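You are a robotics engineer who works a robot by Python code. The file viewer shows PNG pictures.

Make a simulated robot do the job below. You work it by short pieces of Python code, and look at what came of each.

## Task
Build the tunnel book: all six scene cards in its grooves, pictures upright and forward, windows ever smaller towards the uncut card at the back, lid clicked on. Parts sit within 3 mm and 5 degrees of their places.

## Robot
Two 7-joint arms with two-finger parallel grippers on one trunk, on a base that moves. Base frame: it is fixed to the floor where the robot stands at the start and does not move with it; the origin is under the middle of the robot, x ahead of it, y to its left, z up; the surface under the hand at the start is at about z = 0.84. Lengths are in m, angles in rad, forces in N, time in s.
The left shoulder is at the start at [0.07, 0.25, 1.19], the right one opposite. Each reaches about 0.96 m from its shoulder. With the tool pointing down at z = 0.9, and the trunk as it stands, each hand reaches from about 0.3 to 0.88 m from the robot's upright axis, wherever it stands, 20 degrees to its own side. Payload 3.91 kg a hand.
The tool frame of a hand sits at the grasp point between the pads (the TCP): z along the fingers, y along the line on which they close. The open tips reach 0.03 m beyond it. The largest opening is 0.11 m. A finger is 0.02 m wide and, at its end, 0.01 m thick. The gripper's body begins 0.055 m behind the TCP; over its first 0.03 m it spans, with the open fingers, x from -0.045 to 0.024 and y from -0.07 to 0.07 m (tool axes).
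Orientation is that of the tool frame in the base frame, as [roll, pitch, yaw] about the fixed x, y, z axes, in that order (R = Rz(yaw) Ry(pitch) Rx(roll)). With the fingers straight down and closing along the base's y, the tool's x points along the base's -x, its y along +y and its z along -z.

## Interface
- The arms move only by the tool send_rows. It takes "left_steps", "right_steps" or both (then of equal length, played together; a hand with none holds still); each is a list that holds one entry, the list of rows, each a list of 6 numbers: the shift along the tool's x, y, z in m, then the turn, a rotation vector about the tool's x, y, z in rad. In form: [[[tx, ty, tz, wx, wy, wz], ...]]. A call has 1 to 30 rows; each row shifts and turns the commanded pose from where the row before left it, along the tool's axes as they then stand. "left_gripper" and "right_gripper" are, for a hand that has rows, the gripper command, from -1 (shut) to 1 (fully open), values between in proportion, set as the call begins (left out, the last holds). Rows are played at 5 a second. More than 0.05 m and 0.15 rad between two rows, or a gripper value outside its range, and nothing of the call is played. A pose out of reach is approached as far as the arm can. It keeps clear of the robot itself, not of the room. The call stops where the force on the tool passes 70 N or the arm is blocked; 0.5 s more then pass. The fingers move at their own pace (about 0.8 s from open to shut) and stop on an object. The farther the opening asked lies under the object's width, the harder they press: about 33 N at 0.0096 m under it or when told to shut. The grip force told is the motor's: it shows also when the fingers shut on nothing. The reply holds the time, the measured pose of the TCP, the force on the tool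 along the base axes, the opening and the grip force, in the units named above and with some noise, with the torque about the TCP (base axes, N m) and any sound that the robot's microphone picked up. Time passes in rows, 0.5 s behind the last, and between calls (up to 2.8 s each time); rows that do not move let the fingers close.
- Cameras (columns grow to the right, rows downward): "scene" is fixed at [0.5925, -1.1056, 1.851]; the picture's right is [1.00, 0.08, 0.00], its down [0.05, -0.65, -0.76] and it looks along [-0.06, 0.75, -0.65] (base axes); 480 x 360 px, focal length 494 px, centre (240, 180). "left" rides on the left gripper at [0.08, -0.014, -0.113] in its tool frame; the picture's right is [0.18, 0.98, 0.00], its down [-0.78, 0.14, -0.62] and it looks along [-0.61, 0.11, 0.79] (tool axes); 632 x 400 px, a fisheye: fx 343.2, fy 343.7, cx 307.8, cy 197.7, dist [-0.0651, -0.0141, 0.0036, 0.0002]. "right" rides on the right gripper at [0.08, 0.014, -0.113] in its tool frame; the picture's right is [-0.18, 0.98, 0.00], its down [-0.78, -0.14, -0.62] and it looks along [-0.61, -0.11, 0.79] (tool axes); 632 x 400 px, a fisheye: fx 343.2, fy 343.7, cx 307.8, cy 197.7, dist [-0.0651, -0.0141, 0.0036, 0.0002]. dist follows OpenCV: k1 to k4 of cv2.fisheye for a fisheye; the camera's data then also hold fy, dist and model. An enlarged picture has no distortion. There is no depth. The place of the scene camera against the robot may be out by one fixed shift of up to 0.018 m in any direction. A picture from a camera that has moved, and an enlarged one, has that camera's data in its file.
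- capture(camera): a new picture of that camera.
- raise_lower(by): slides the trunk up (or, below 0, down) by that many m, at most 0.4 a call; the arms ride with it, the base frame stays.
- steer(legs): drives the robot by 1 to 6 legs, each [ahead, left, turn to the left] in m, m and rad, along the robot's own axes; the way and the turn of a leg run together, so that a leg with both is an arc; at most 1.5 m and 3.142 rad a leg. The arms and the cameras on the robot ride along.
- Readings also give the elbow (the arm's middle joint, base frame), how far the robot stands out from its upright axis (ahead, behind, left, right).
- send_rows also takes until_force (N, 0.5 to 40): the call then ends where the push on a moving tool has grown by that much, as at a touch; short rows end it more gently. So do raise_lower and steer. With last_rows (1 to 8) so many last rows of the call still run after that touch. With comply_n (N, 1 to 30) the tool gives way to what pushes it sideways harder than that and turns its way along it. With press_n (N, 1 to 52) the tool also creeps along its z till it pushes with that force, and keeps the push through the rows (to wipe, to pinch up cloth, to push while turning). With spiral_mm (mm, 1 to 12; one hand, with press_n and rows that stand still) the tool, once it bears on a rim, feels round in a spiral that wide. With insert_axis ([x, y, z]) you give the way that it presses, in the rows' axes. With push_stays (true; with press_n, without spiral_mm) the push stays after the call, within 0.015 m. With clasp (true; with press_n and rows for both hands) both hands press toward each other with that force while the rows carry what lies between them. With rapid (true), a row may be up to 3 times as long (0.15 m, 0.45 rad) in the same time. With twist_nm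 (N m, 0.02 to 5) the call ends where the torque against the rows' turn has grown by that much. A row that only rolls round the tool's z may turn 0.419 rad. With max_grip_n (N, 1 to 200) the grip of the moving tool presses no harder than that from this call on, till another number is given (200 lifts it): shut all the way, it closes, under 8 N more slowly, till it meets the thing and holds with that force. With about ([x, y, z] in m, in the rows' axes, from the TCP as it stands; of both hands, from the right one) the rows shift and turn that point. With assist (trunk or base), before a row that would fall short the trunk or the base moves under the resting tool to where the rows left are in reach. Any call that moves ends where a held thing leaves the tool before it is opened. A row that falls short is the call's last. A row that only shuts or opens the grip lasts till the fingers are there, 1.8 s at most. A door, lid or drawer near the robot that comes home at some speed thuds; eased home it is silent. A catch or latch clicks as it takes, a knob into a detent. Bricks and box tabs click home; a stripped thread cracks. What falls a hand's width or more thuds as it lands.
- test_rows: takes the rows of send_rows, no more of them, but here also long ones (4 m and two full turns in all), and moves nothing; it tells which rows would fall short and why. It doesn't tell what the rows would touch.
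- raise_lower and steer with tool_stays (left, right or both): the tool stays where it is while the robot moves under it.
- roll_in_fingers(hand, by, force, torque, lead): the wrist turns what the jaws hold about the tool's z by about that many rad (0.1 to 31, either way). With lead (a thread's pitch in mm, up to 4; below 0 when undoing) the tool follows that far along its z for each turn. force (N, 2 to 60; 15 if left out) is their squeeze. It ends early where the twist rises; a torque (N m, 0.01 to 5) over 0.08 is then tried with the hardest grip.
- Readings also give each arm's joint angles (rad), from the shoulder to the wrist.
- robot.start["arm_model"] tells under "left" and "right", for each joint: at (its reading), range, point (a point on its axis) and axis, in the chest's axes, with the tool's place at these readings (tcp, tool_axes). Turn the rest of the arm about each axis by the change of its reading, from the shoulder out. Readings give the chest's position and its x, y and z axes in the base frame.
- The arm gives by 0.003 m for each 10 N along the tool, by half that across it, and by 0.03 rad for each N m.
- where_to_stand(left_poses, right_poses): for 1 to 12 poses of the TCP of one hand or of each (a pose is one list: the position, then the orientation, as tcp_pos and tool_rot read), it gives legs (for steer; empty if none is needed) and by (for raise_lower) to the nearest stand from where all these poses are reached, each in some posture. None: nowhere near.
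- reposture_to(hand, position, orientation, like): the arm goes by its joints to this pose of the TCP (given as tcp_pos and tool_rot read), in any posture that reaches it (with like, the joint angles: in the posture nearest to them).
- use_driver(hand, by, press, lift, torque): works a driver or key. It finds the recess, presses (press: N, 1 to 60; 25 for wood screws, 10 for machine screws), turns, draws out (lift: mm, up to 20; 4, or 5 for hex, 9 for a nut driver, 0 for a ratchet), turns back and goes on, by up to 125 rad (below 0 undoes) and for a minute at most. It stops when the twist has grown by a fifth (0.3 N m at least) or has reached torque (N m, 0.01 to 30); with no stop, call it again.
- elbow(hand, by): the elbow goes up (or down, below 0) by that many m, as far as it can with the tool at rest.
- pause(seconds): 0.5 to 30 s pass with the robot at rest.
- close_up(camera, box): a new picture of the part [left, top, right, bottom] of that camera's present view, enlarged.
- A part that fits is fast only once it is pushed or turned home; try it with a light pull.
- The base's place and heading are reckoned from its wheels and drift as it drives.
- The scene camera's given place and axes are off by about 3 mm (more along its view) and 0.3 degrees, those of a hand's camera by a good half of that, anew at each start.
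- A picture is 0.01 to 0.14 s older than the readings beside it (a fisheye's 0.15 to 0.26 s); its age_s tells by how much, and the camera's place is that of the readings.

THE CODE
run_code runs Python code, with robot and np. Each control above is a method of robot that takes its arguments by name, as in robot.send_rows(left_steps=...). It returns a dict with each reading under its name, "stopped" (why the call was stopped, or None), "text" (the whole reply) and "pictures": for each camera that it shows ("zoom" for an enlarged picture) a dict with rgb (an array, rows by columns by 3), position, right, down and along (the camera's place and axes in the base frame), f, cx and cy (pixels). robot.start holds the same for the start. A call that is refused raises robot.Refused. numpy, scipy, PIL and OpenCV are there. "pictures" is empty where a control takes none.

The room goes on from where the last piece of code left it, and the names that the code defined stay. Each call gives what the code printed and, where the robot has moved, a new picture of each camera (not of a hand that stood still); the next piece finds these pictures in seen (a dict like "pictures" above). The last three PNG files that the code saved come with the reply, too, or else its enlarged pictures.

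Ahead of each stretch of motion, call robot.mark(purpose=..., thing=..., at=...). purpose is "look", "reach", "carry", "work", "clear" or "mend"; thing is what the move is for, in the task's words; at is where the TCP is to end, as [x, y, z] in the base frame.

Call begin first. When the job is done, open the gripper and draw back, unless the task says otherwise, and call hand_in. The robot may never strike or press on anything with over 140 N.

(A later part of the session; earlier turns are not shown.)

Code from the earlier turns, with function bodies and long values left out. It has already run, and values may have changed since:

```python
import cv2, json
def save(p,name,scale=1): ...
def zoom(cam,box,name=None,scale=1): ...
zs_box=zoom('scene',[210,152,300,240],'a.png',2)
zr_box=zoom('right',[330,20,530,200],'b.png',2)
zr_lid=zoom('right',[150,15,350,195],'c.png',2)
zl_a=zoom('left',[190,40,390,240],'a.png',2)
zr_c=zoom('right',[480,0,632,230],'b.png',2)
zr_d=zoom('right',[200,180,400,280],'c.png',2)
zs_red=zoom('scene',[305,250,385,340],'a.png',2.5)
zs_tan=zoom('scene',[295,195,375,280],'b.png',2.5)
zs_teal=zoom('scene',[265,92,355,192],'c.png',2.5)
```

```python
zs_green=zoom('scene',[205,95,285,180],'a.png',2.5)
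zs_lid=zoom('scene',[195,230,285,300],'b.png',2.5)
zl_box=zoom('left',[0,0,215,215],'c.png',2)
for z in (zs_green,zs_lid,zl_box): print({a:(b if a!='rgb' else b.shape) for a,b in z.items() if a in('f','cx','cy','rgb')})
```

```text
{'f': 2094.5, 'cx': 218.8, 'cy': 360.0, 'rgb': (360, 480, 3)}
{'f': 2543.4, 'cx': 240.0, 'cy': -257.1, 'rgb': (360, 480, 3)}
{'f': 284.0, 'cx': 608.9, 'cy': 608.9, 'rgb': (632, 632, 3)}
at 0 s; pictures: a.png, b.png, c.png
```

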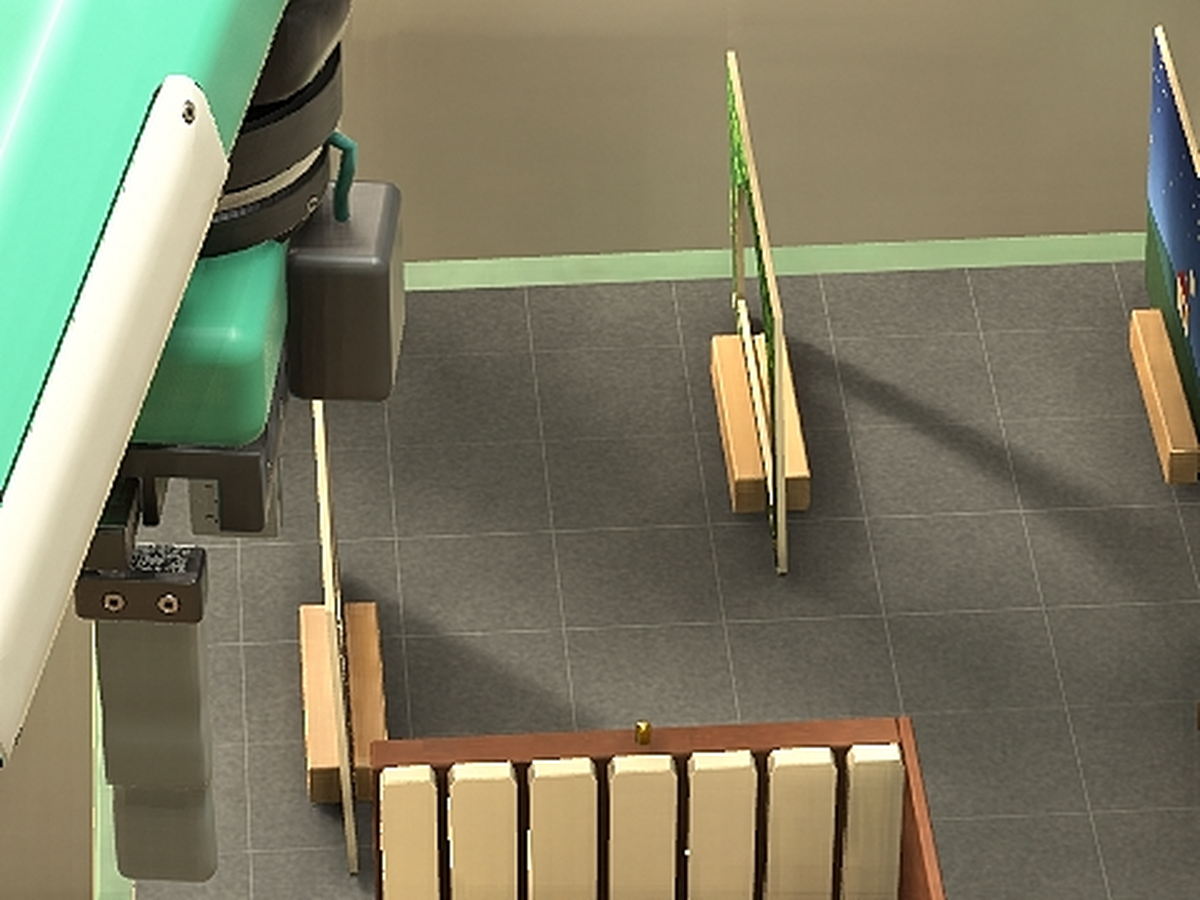

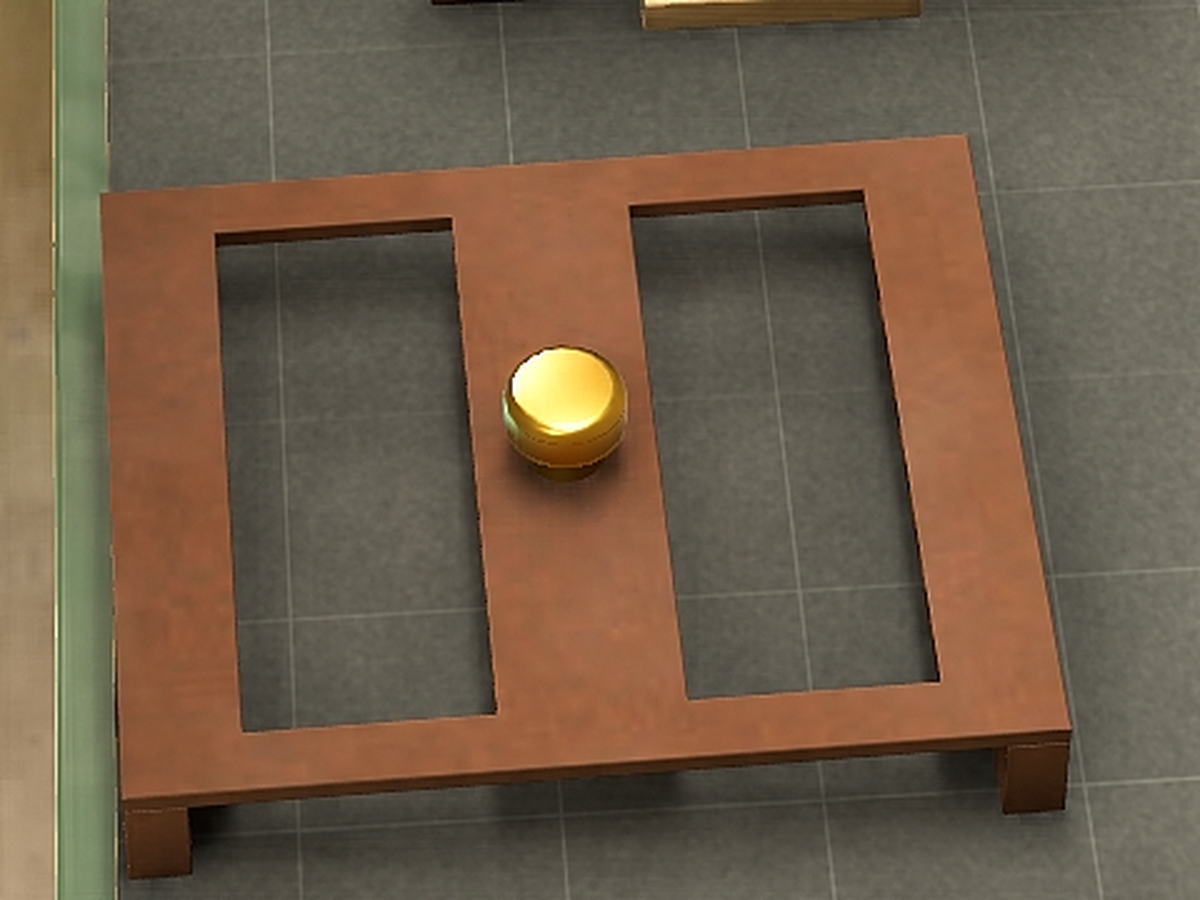

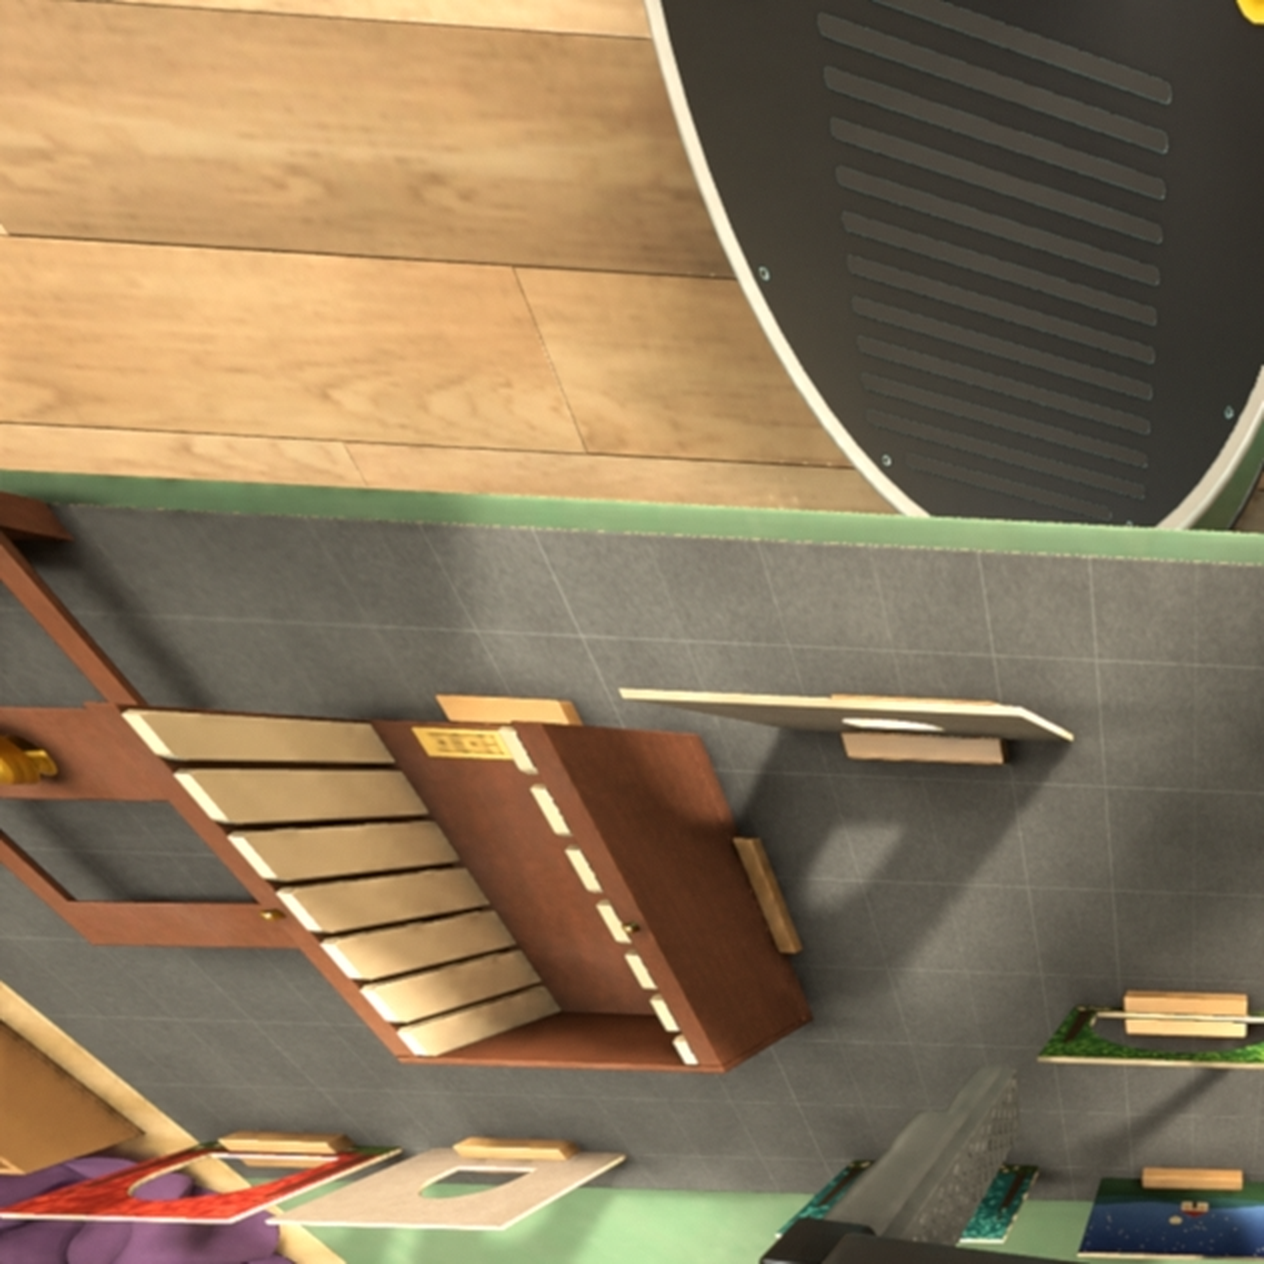

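```python
from scipy.spatial.transform import Rotation as Rot
from scipy.optimize import least_squares
np.set_printoptions(precision=4,suppress=True,linewidth=160)
def ray(p,u,v,s=1.0):
    # u,v in a picture scaled by s (continuous coordinates)
    u=u/s; v=v/s
    if p.get('model')=='fisheye':
        K=np.array([[p['f'],0,p['cx']],[0,p['fy'],p['cy']],[0,0,1]])
        xy=cv2.fisheye.undistortPoints(np.array([[[u,v]]],float),K,np.array(p['dist']))[0,0]
    else:
        xy=np.array([(u-p['cx'])/p['f'],(v-p['cy'])/p['f']])
    d=xy[0]*np.array(p['right'])+xy[1]*np.array(p['down'])+np.array(p['along'])
    return np.array(p['position'],float), d/np.linalg.norm(d)
def proj(p,X,s=1.0):
    X=np.atleast_2d(X)-np.array(p['position'])
    c=np.stack([X@p['right'],X@p['down'],X@p['along']],1)
    if p.get('model')=='fisheye':
        K=np.array([[p['f'],0,p['cx']],[0,p['fy'],p['cy']],[0,0,1]])
        uv=cv2.fisheye.projectPoints(c[None],np.zeros(3),np.zeros(3),K,np.array(p['dist']))[0][0]
    else:
        uv=c[:,:2]/c[:,2:]*p['f']+[p['cx'],p['cy']]
    return uv*s
def tri(rays):
    A=np.zeros((3,3));b=np.zeros(3)
    for o,d in rays:
        M=np.eye(3)-np.outer(d,d);A+=M;b+=M@o
    X=np.linalg.solve(A,b)
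    return X,[round(1000*np.linalg.norm(np.cross(X-o,d)),1) for o,d in rays]
def onz(r,z):
    o,d=r; return o+d*(z-o[2])/d[2]
def onx(r,x):
    o,d=r; return o+d*(x-o[0])/d[0]
pts={
'pinL':[(zr_box,910,720,2),(zl_box,630,929,2),(zs_box,432,98,2)],
'pinR':[(zr_box,215,917,2),(zl_box,268,914,2),(zs_box,474,421,2)],
'LF':[(zr_box,965,375,2),(zl_box,545,724,2),(zs_box,221,106,2)],
'LB':[(zr_box,903,968,2),(zl_box,724,1072,2),(zs_box,638,87,2)],
'RB':[(zr_box,243,1133,2),(zl_box,400,1062,2),(zs_box,703,429,2)],
'RF':[(zr_box,130,643,2),(zl_box,85,703,2),(zs_box,245,450,2)],
'greenTR':[(zr_c,806,999,2),(zl_a,152,483,2),(zs_green,779,320,2.5)],
'greenTL':[(zr_c,1133,914,2),(zl_a,1085,512,2),(zs_green,731,53,2.5)],
'blueTR':[(zr_c,730,1169,2),(zl_a,287,1135,2),(zs_teal,555,272,2.5)],
'blueTL':[(zr_c,983,1117,2),(zl_a,1013,1153,2),(zs_teal,489,51,2.5)],
}
for k,v in pts.items():
    rs=[ray(*a) for a in v]
    print(k,*tri(rs[:2]),*tri(rs))
```

```text
pinL [ 0.5337 -0.0001  0.942 ] [np.float64(0.7), np.float64(0.7)] [0.5332 0.0023 0.9464] [np.float64(4.7), np.float64(0.9), np.float64(4.7)]
pinR [ 0.5572 -0.1654  0.9416] [np.float64(0.7), np.float64(0.7)] [ 0.5564 -0.1618  0.9466] [np.float64(4.8), np.float64(1.8), np.float64(4.8)]
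LF [ 0.4592 -0.0041  0.9378] [np.float64(0.4), np.float64(0.4)] [ 0.4592 -0.0019  0.9421] [np.float64(4.3), np.float64(1.1), np.float64(4.2)]
LB [0.6061 0.0163 0.9391] [np.float64(0.0), np.float64(0.0)] [0.6055 0.0184 0.9431] [np.float64(4.0), np.float64(1.6), np.float64(4.7)]
RB [ 0.632  -0.1602  0.9377] [np.float64(0.5), np.float64(0.5)] [ 0.6304 -0.1565  0.9429] [np.float64(4.9), np.float64(1.9), np.float64(5.0)]
RF [ 0.4844 -0.1809  0.9371] [np.float64(0.9), np.float64(0.9)] [ 0.4839 -0.1768  0.9429] [np.float64(5.0), np.float64(2.3), np.float64(4.6)]
greenTR [0.5614 0.1925 0.9515] [np.float64(0.2), np.float64(0.2)] [0.5616 0.1933 0.9539] [np.float64(2.4), np.float64(1.5), np.float64(3.4)]
greenTL [0.5394 0.3399 0.9521] [np.float64(0.2), np.float64(0.2)] [0.5398 0.3401 0.9548] [np.float64(2.4), np.float64(1.7), np.float64(3.8)]
blueTR [0.6988 0.2174 0.9502] [np.float64(0.1), np.float64(0.1)] [0.6982 0.2184 0.9536] [np.float64(3.2), np.float64(2.0), np.float64(4.8)]
blueTL [0.677  0.365  0.9514] [np.float64(0.8), np.float64(0.8)] [0.6769 0.3654 0.9541] [np.float64(2.1), np.float64(2.6), np.float64(4.3)]
at 0 s; pictures: none, as the robot has not moved
```

```python
pts.update({
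'purpTR':[(zr_c,608,823,2),(zl_box,620,694,2)],
'purpTL':[(zr_c,985,697,2),(zl_box,1022,708,2)],
'tealTL':[(zr_c,656,1177,2),(zl_a,40,1090,2),(zs_teal,550,356,2.5)],
'greenBR':[(zr_c,670,958,2),(zl_a,276,310,2),(zs_green,783,574,2.5)],
'tanTL':[(zl_box,505,1227,2),(zs_tan,496,92,2.5)],
'tanTR':[(zl_box,272,1222,2),(zs_tan,628,549,2.5)],
'redTL':[(zl_box,235,1219,2),(zs_red,549,45,2.5)],
'lidLF':[(zr_lid,833,273,2),(zs_lid,100,194,2.5)],
'lidRF':[(zr_lid,214,524,2),(zs_lid,122,799,2.5)],
'lidRB':[(zr_lid,591,1141,2),(zs_lid,1072,729,2.5),(zl_box,92,943,2)],
'lidLB':[(zr_lid,1096,987,2),(zs_lid,966,135,2.5)],
'knob':[(zr_lid,684,808,2),(zs_lid,562,389,2.5)],
'boxRFbot':[(zr_box,90,543,2),(zs_box,250,625,2)],
})
def camof(p):
    pos=np.array(p['position'])
    return 'scene' if pos[2]>1.7 else ('left' if pos[1]>0 else 'right')
def adj(p,d):
    q=dict(p); R=Rot.from_rotvec(d[3:]).as_matrix()
    q['position']=np.array(p['position'])+d[:3]
    for k in('right','down','along'): q[k]=R@np.array(p[k])
    return q
names=list(pts)
X0=np.array([tri([ray(*a) for a in pts[k]])[0] for k in names])
def res(x):
    D={'scene':x[:6],'left':x[6:12],'right':x[12:18]}; X=x[18:].reshape(-1,3)
    r=[]
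    for k,Xk in zip(names,X):
        for p,u,v,s in pts[k]:
            r+=list((proj(adj(p,D[camof(p)]),Xk,s)[0]-[u,v])/2.0)
    r+=list(x[:3]/0.01)+list(x[3:6]/0.004)
    r+=list(x[6:9]/0.0012)+list(x[9:12]/0.002)+list(x[12:15]/0.0012)+list(x[15:18]/0.002)
    return np.array(r)
sol=least_squares(res,np.r_[np.zeros(18),X0.ravel()],loss='soft_l1')
print(sol.x[:18].reshape(3,6), np.abs(sol.fun).max())
P0=dict(zip(names,sol.x[18:].reshape(-1,3)))
for k in names: print(k,P0[k])
DS=sol.x[:6].copy()
```

```text
[[ 0.0004 -0.016  -0.0029  0.0021  0.0025 -0.0003]
 [-0.0005 -0.0001  0.0007 -0.0004 -0.0002 -0.0019]
 [ 0.0005  0.0002 -0.0007 -0.0015 -0.0003  0.001 ]] 1.772092196272169
pinL [ 0.5328 -0.001   0.9424]
pinR [ 0.5562 -0.1659  0.9425]
LF [ 0.4587 -0.0052  0.9382]
LB [0.6056 0.0153 0.9394]
RB [ 0.6308 -0.1606  0.9388]
RF [ 0.4834 -0.1811  0.9383]
greenTR [0.5617 0.1914 0.9497]
greenTL [0.5398 0.3402 0.9504]
blueTR [0.699  0.2166 0.9501]
blueTL [0.6774 0.365  0.9503]
purpTR [0.4427 0.0388 0.9507]
purpTL [0.4203 0.1879 0.9495]
tealTL [0.6967 0.1666 0.9487]
greenBR [0.5651 0.1921 0.8528]
tanTL [ 0.7435 -0.1592  0.948 ]
tanTR [ 0.7654 -0.3084  0.9476]
redTL [ 0.7688 -0.3321  0.9472]
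lidLF [ 0.4235 -0.2622  0.8741]
lidRF [ 0.4476 -0.4104  0.8742]
lidRB [ 0.6233 -0.3818  0.8746]
lidLB [ 0.5988 -0.2341  0.8751]
knob [ 0.5231 -0.3217  0.8927]
boxRFbot [ 0.4824 -0.1822  0.8575]
at 0 s; pictures: none, as the robot has not moved
```

```python
zg1=zoom('right',[455,35,520,105],'a.png',2)
zg2=zoom('right',[465,100,520,165],'b.png',2)
zg3=zoom('scene',[220,160,280,205],'c.png',3)
for z in (zg1,zg2,zg3): print({a:(b if a!='rgb' else b.shape) for a,b in z.items() if a in('f','cx','cy','rgb')})
```

```text
{'f': 1716.7, 'cx': -824.7, 'cy': 1132.7, 'rgb': (632, 632, 3)}
{'f': 2338.1, 'cx': -1177.5, 'cy': 853.8, 'rgb': (632, 632, 3)}
{'f': 3956.4, 'cx': 160.0, 'cy': 160.0, 'rgb': (360, 480, 3)}
at 0 s; pictures: a.png, b.png, c.png
```

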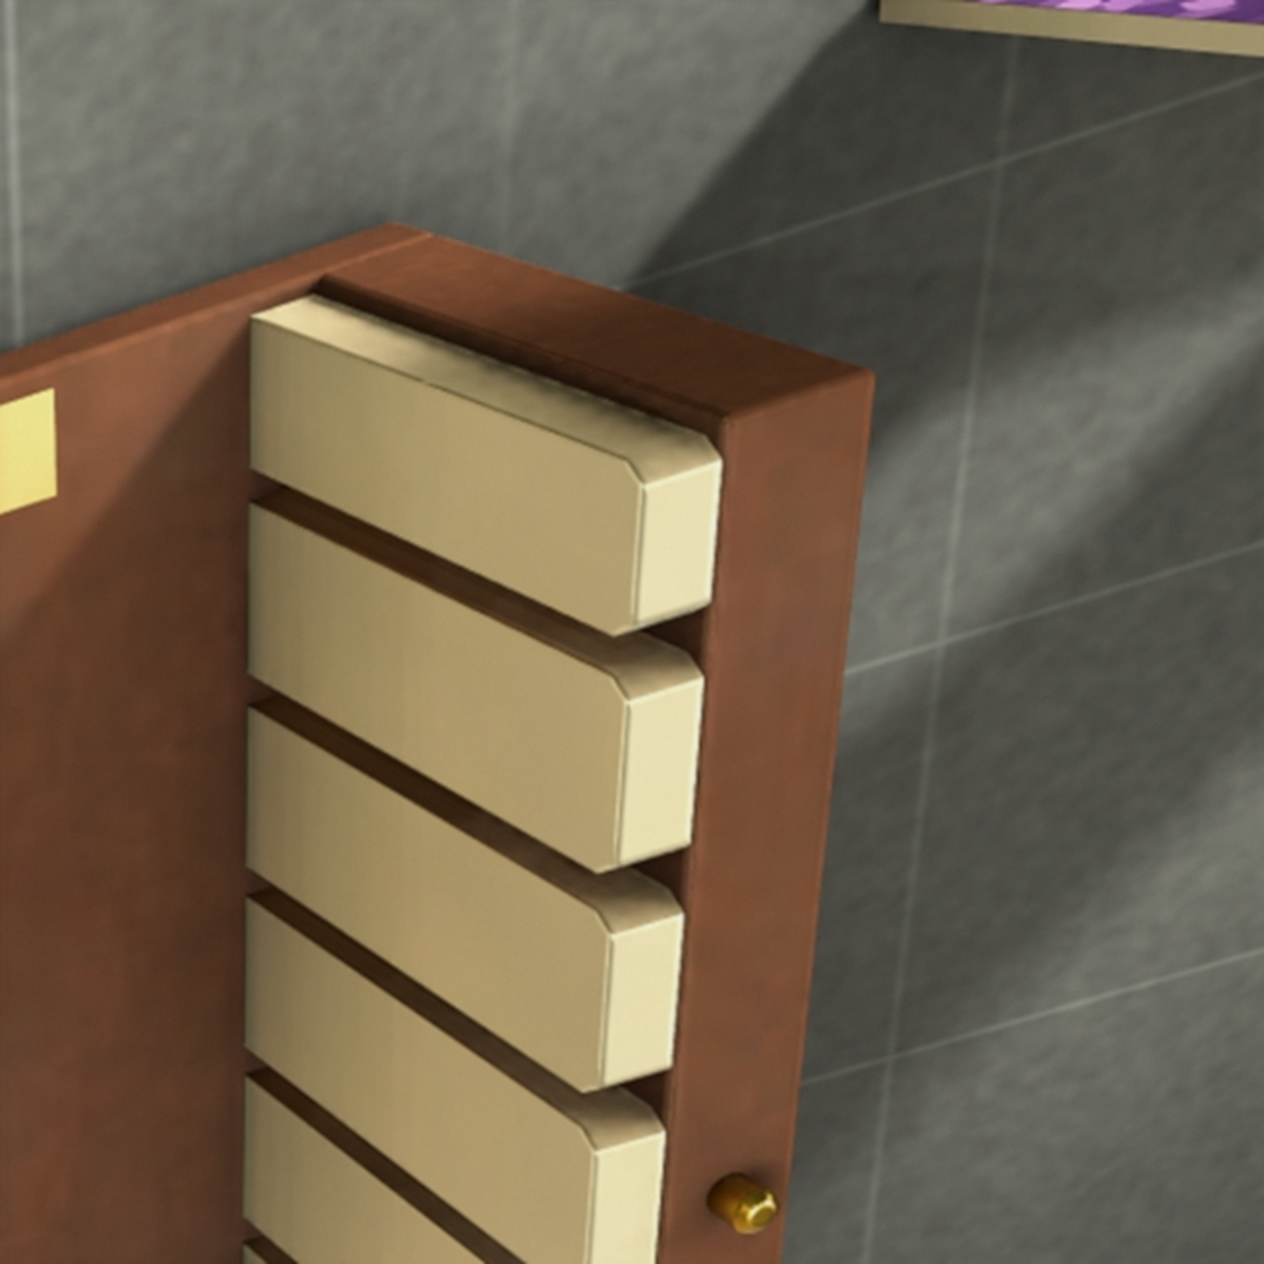

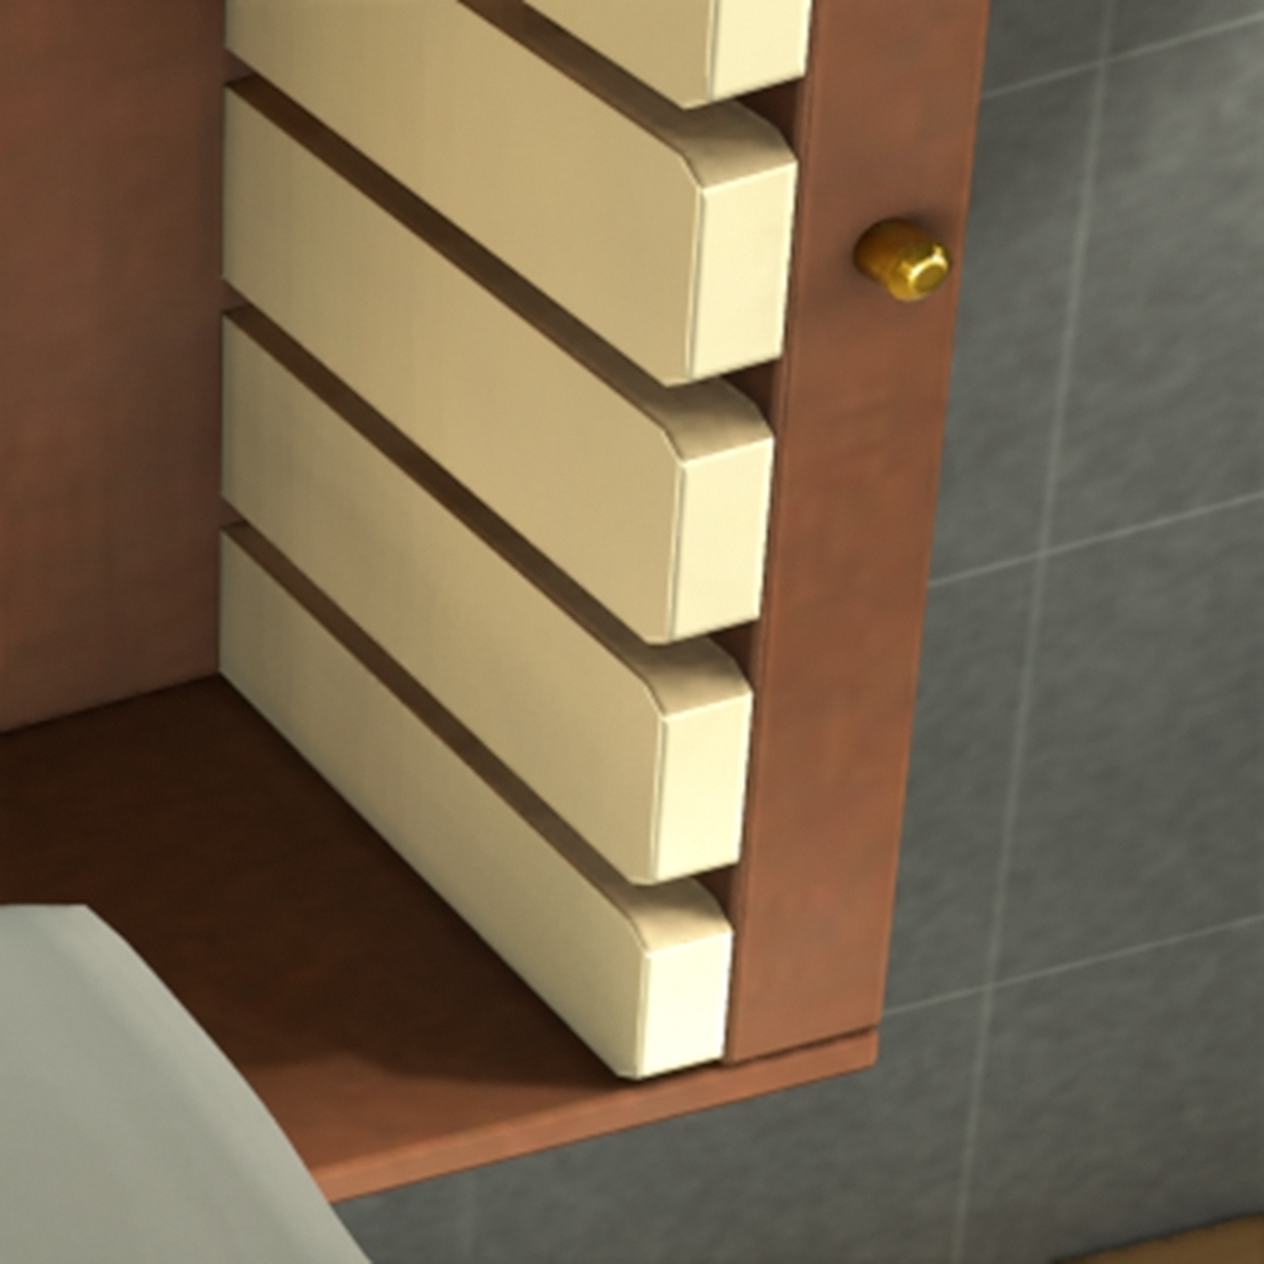

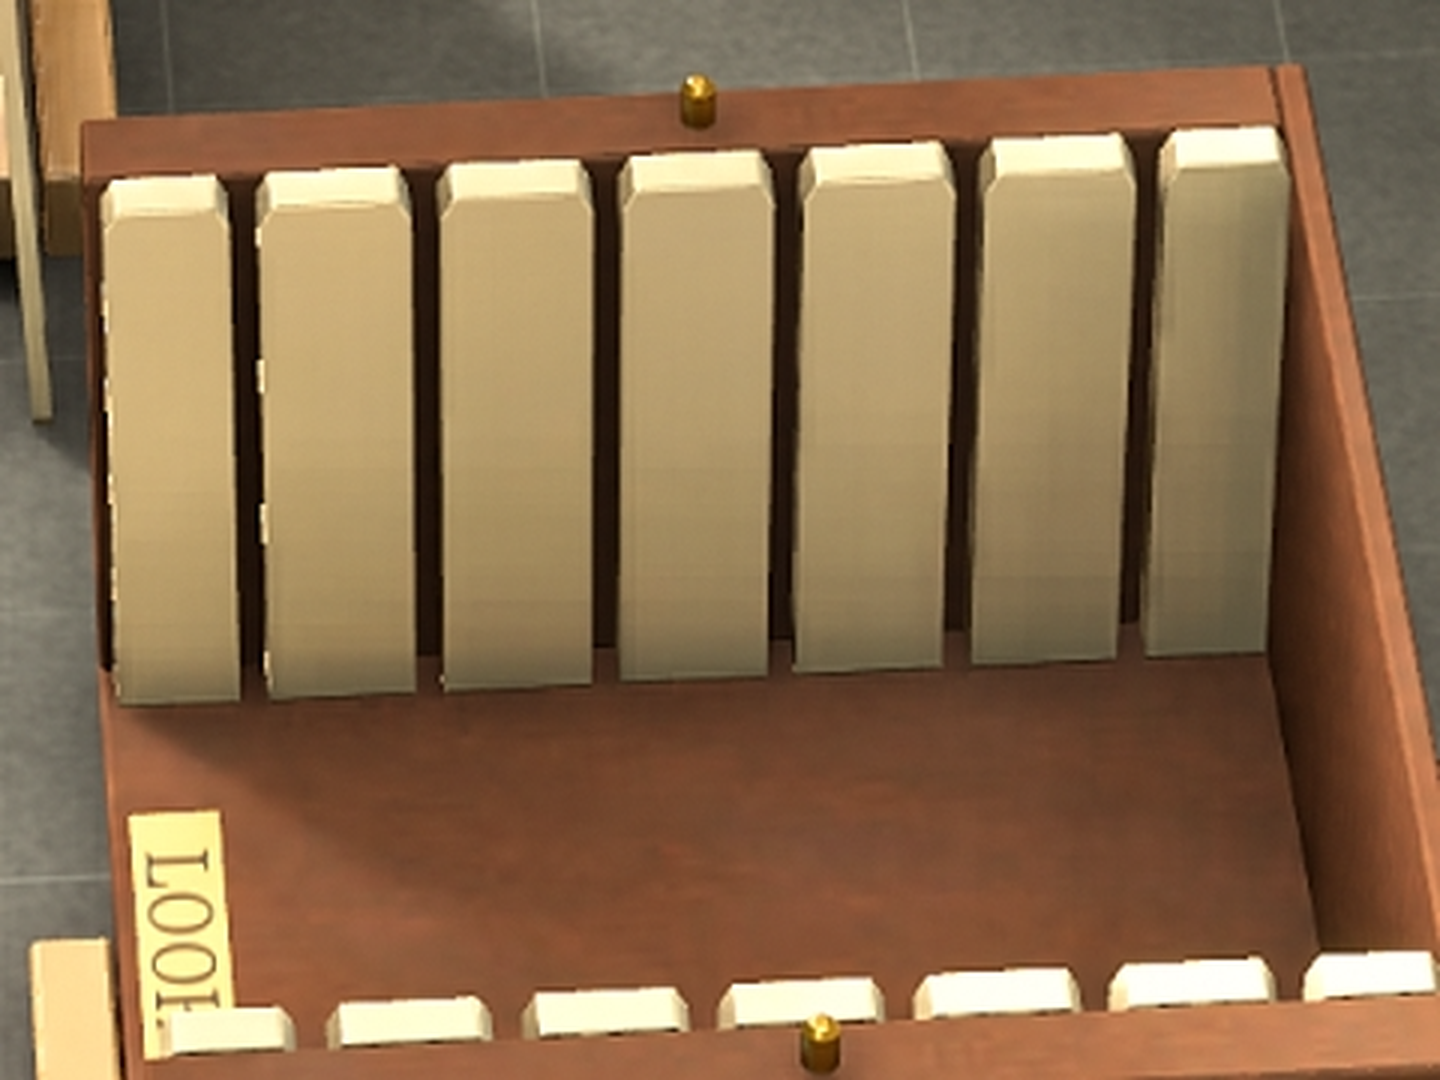

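```python
D0={'scene':sol.x[:6].copy(),'left':sol.x[6:12].copy(),'right':sol.x[12:18].copy()}
def A(p): return adj(p,D0[camof(p)])
# box frame
cs=np.array([P0[k] for k in('LF','LB','RB','RF')]); C=cs.mean(0)
ey=(cs[0]+cs[1]-cs[2]-cs[3]); ey[2]=0; ey/=np.linalg.norm(ey); ex=np.array([ey[1],-ey[0],0])
ex2=(cs[1]+cs[2]-cs[0]-cs[3]); print(C,np.degrees(np.arctan2(ex[1],ex[0])),np.degrees(np.arctan2(ex2[1],ex2[0])))
RB=np.stack([ex,ey,[0,0,1]],1)
loc=lambda X:(np.array(X)-[C[0],C[1],0])@RB
for k in names: print(k,loc(P0[k]))
print('rib tops, right cam')
ribs=[(zg1,645,485),(zg1,721,461),(zg1,712,607),(zg1,636,627),(zg1,627,699),(zg1,703,677),(zg1,692,846),(zg1,618,865),(zg1,611,935),(zg1,683,914),(zg1,672,1068),(zg1,601,1087),
(zg2,703,188),(zg2,796,162),(zg2,781,357),(zg2,690,380),(zg2,683,461),(zg2,773,437),(zg2,758,618),(zg2,671,640),(zg2,665,714),(zg2,752,691),(zg2,738,862),(zg2,654,882),(zg2,649,952),(zg2,732,932),(zg2,722,1058),(zg2,640,1077)]
for p,u,v in ribs: print(loc(onz(ray(A(p),u,v,2),C[2])))
print('pin',loc(onz(ray(A(zg2),885,250,2),C[2])),'wall',loc(onz(ray(A(zg1),875,374,2),C[2])),loc(onz(ray(A(zg1),725,419,2),C[2])),loc(onz(ray(A(zg2),877,1026,2),C[2])),loc(onz(ray(A(zg2),874,1063,2),C[2])))
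def onplane(r,p0,n):
    o,d=r; return o+d*((p0-o)@n)/(d@n)
print('floor', [loc(onplane(ray(A(zg1),u,v,2),C+ey*0.0697,ey)) for u,v in[(251,320),(249,470),(249,503),(248,675),(248,709),(247,867),(246,899),(245,1045),(245,1076)]])
print('scene grooves',[loc(onplane(ray(A(zg3),u,v,3),C+ey*0.0697,ey)) for u,v in[(229,222),(257,222),(412,216),(440,216),(594,208),(621,208),(776,202),(803,202),(955,194),(982,194),(1135,186),(1161,186)]])
```

```text
[ 0.5446 -0.0829  0.9387] 8.07157485624704 7.933545547337797
pinL [-0.0002  0.0827  0.9424]
pinR [-0.0002 -0.0838  0.9425]
LF [-0.0741  0.089   0.9382]
LB [0.0741 0.0886 0.9394]
RB [ 0.0744 -0.089   0.9388]
RF [-0.0744 -0.0886  0.9383]
greenTR [0.0554 0.2692 0.9497]
greenTL [0.0546 0.4196 0.9504]
blueTR [0.1949 0.2748 0.9501]
blueTL [0.1943 0.4248 0.9503]
purpTR [-0.0838  0.1348  0.9507]
purpTL [-0.0851  0.2855  0.9495]
tealTL [0.1856 0.2257 0.9487]
greenBR [0.0589 0.2693 0.8528]
tanTL [ 0.1862 -0.1034  0.948 ]
tanTR [ 0.1869 -0.2543  0.9476]
redTL [ 0.187  -0.2782  0.9472]
lidLF [-0.1451 -0.1605  0.8741]
lidRF [-0.142  -0.3106  0.8742]
lidRB [ 0.0359 -0.307   0.8746]
lidLB [ 0.0324 -0.1573  0.8751]
knob [-0.0548 -0.2334  0.8927]
boxRFbot [-0.0756 -0.0896  0.8575]
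rib tops, right cam
[-0.0711  0.0704  0.9387]
[-0.0711  0.0767  0.9387]
[-0.0584  0.077   0.9387]
[-0.0588  0.0706  0.9387]
[-0.0524  0.0702  0.9387]
[-0.0523  0.0767  0.9387]
[-0.0365  0.077   0.9387]
[-0.0368  0.0705  0.9387]
[-0.0301  0.0703  0.9387]
[-0.03    0.0767  0.9387]
[-0.0145  0.0769  0.9387]
[-0.0147  0.0704  0.9387]
[-0.0082  0.0703  0.9387]
[-0.0081  0.0766  0.9387]
[0.0074 0.0767 0.9387]
[0.0072 0.0704 0.9387]
[0.0139 0.0703 0.9387]
[0.014  0.0767 0.9387]
[0.0295 0.0767 0.9387]
[0.0293 0.0704 0.9387]
[0.0359 0.0703 0.9387]
[0.0359 0.0767 0.9387]
[0.0516 0.0767 0.9387]
[0.0514 0.0704 0.9387]
[0.0581 0.0704 0.9387]
[0.0583 0.0767 0.9387]
[0.0706 0.0768 0.9387]
[0.0704 0.0704 0.9387]
pin [0.001  0.0834 0.9387] wall [-0.0742  0.0888  0.9387] [-0.0745  0.0767  0.9387] [0.0713 0.0887 0.9387] [0.075  0.0887 0.9387]
floor [array([-0.0728,  0.0697,  0.8599]), array([-0.0575,  0.0697,  0.8597]), array([-0.0541,  0.0697,  0.8598]), array([-0.0356,  0.0697,  0.8599]), array([-0.0318,  0.0697,  0.86  ]), array([-0.0136,  0.0697,  0.8601]), array([-0.0097,  0.0697,  0.8599]), array([0.0082, 0.0697, 0.8599]), array([0.0121, 0.0697, 0.86  ])]
scene grooves [array([-0.0582,  0.0697,  0.9372]), array([-0.0549,  0.0697,  0.937 ]), array([-0.0361,  0.0697,  0.9369]), array([-0.0327,  0.0697,  0.9367]), array([-0.0141,  0.0697,  0.9369]), array([-0.0108,  0.0697,  0.9367]), array([0.008 , 0.0697, 0.9366]), array([0.0113, 0.0697, 0.9364]), array([0.0297, 0.0697, 0.9366]), array([0.033 , 0.0697, 0.9365]), array([0.0516, 0.0697, 0.9367]), array([0.0548, 0.0697, 0.9365])]
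at 0 s; pictures: none, as the robot has not moved
```

```python
def W(l): return np.array([C[0],C[1],0])+RB@np.array(l,float)
def oncard(p,u,v,s,lx): return loc(onplane(ray(A(p),u,v,s),W([lx,0,0]),ex))
print('green',oncard(zl_a,352,335,2,0.058),oncard(zl_a,937,355,2,0.058),oncard(zl_a,660,461,2,0.056))
print('red',[loc(onz(ray(A(zs_red),u,v,2.5),0.9485)) for u,v in[(549,45),(703,587)]],[loc(onz(ray(A(zs_red),u,v,2.5),0.851)) for u,v in[(659,833),(577,708),(610,705)]])
print('tan',[loc(onz(ray(A(zs_tan),u,v,2.5),0.9485)) for u,v in[(496,92),(628,549)]],[loc(onz(ray(A(zs_tan),u,v,2.5),0.851)) for u,v in[(594,818),(517,711),(552,709)]])
print('teal',[loc(onz(ray(A(zs_teal),u,v,2.5),0.9495)) for u,v in[(550,356),(627,623)]],[loc(onz(ray(A(zs_teal),u,v,2.5),0.851)) for u,v in[(612,848),(561,784),(589,783)]])
print('blue',[loc(onz(ray(A(zs_teal),u,v,2.5),0.851)) for u,v in[(497,438),(523,437)]])
print('green',[loc(onz(ray(A(zs_green),u,v,2.5),0.851)) for u,v in[(783,574),(736,512),(808,510)]])
print('purp',[loc(onz(ray(A(zs_green),u,v,2.5),0.851)) for u,v in[(353,873),(311,803),(338,802)]])
print('tan win',oncard(zr_d,754,672,2,0.189),oncard(zr_d,963,624,2,0.189),oncard(zr_d,603,643,2,0.189),oncard(zr_d,1115,522,2,0.189))
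print('red win',oncard(zr_d,428,728,2,0.189),oncard(zr_d,518,665,2,0.189))
print('teal win',oncard(zr_box,1087,1069,2,0.188),oncard(zr_box,1160,1007,2,0.188))
print('purple win',oncard(zr_c,632,773,2,-0.083),oncard(zr_c,712,750,2,-0.083),oncard(zr_c,497,813,2,-0.083))
zp=zoom('right',[500,5,610,60],'a.png',2)
zf=zoom('right',[405,100,535,230],'b.png',2)
zf2=zoom('scene',[222,20,282,90],'c.png',2.5)
```

```text
green [0.058  0.2874 0.8684] [0.058  0.4022 0.8677] [0.056  0.3501 0.9318]
red [array([ 0.1867, -0.2792,  0.9485]), array([ 0.1866, -0.4307,  0.9485])] [array([ 0.1916, -0.4293,  0.851 ]), array([ 0.1803, -0.3958,  0.851 ]), array([ 0.1881, -0.3955,  0.851 ])]
tan [array([ 0.1861, -0.1039,  0.9485]), array([ 0.1865, -0.2551,  0.9485])] [array([ 0.1909, -0.2543,  0.851 ]), array([ 0.1791, -0.2205,  0.851 ]), array([ 0.1877, -0.2204,  0.851 ])]
teal [array([0.185 , 0.2246, 0.9495]), array([0.1854, 0.0749, 0.9495])] [array([0.1899, 0.0762, 0.851 ]), array([0.1782, 0.1103, 0.851 ]), array([0.1879, 0.1102, 0.851 ])]
blue [array([0.1873, 0.3109, 0.851 ]), array([0.1972, 0.3109, 0.851 ])]
green [array([0.0595, 0.2716, 0.851 ]), array([0.0478, 0.3051, 0.851 ]), array([0.0708, 0.3046, 0.851 ])]
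purp [array([-0.0808,  0.1359,  0.851 ]), array([-0.0921,  0.1689,  0.851 ]), array([-0.0841,  0.1688,  0.851 ])]
tan win [ 0.189  -0.2104  0.8766] [ 0.189  -0.1516  0.8769] [ 0.189  -0.2553  0.8507] [ 0.189  -0.1061  0.8514]
red win [ 0.189  -0.308   0.8686] [ 0.189  -0.2816  0.8514]
teal win [0.188  0.1885 0.8735] [0.188  0.2237 0.8518]
purple win [-0.083   0.1959  0.877 ] [-0.083   0.2303  0.8849] [-0.083   0.1297  0.8647]
at 0 s; pictures: a.png, b.png, c.png
```

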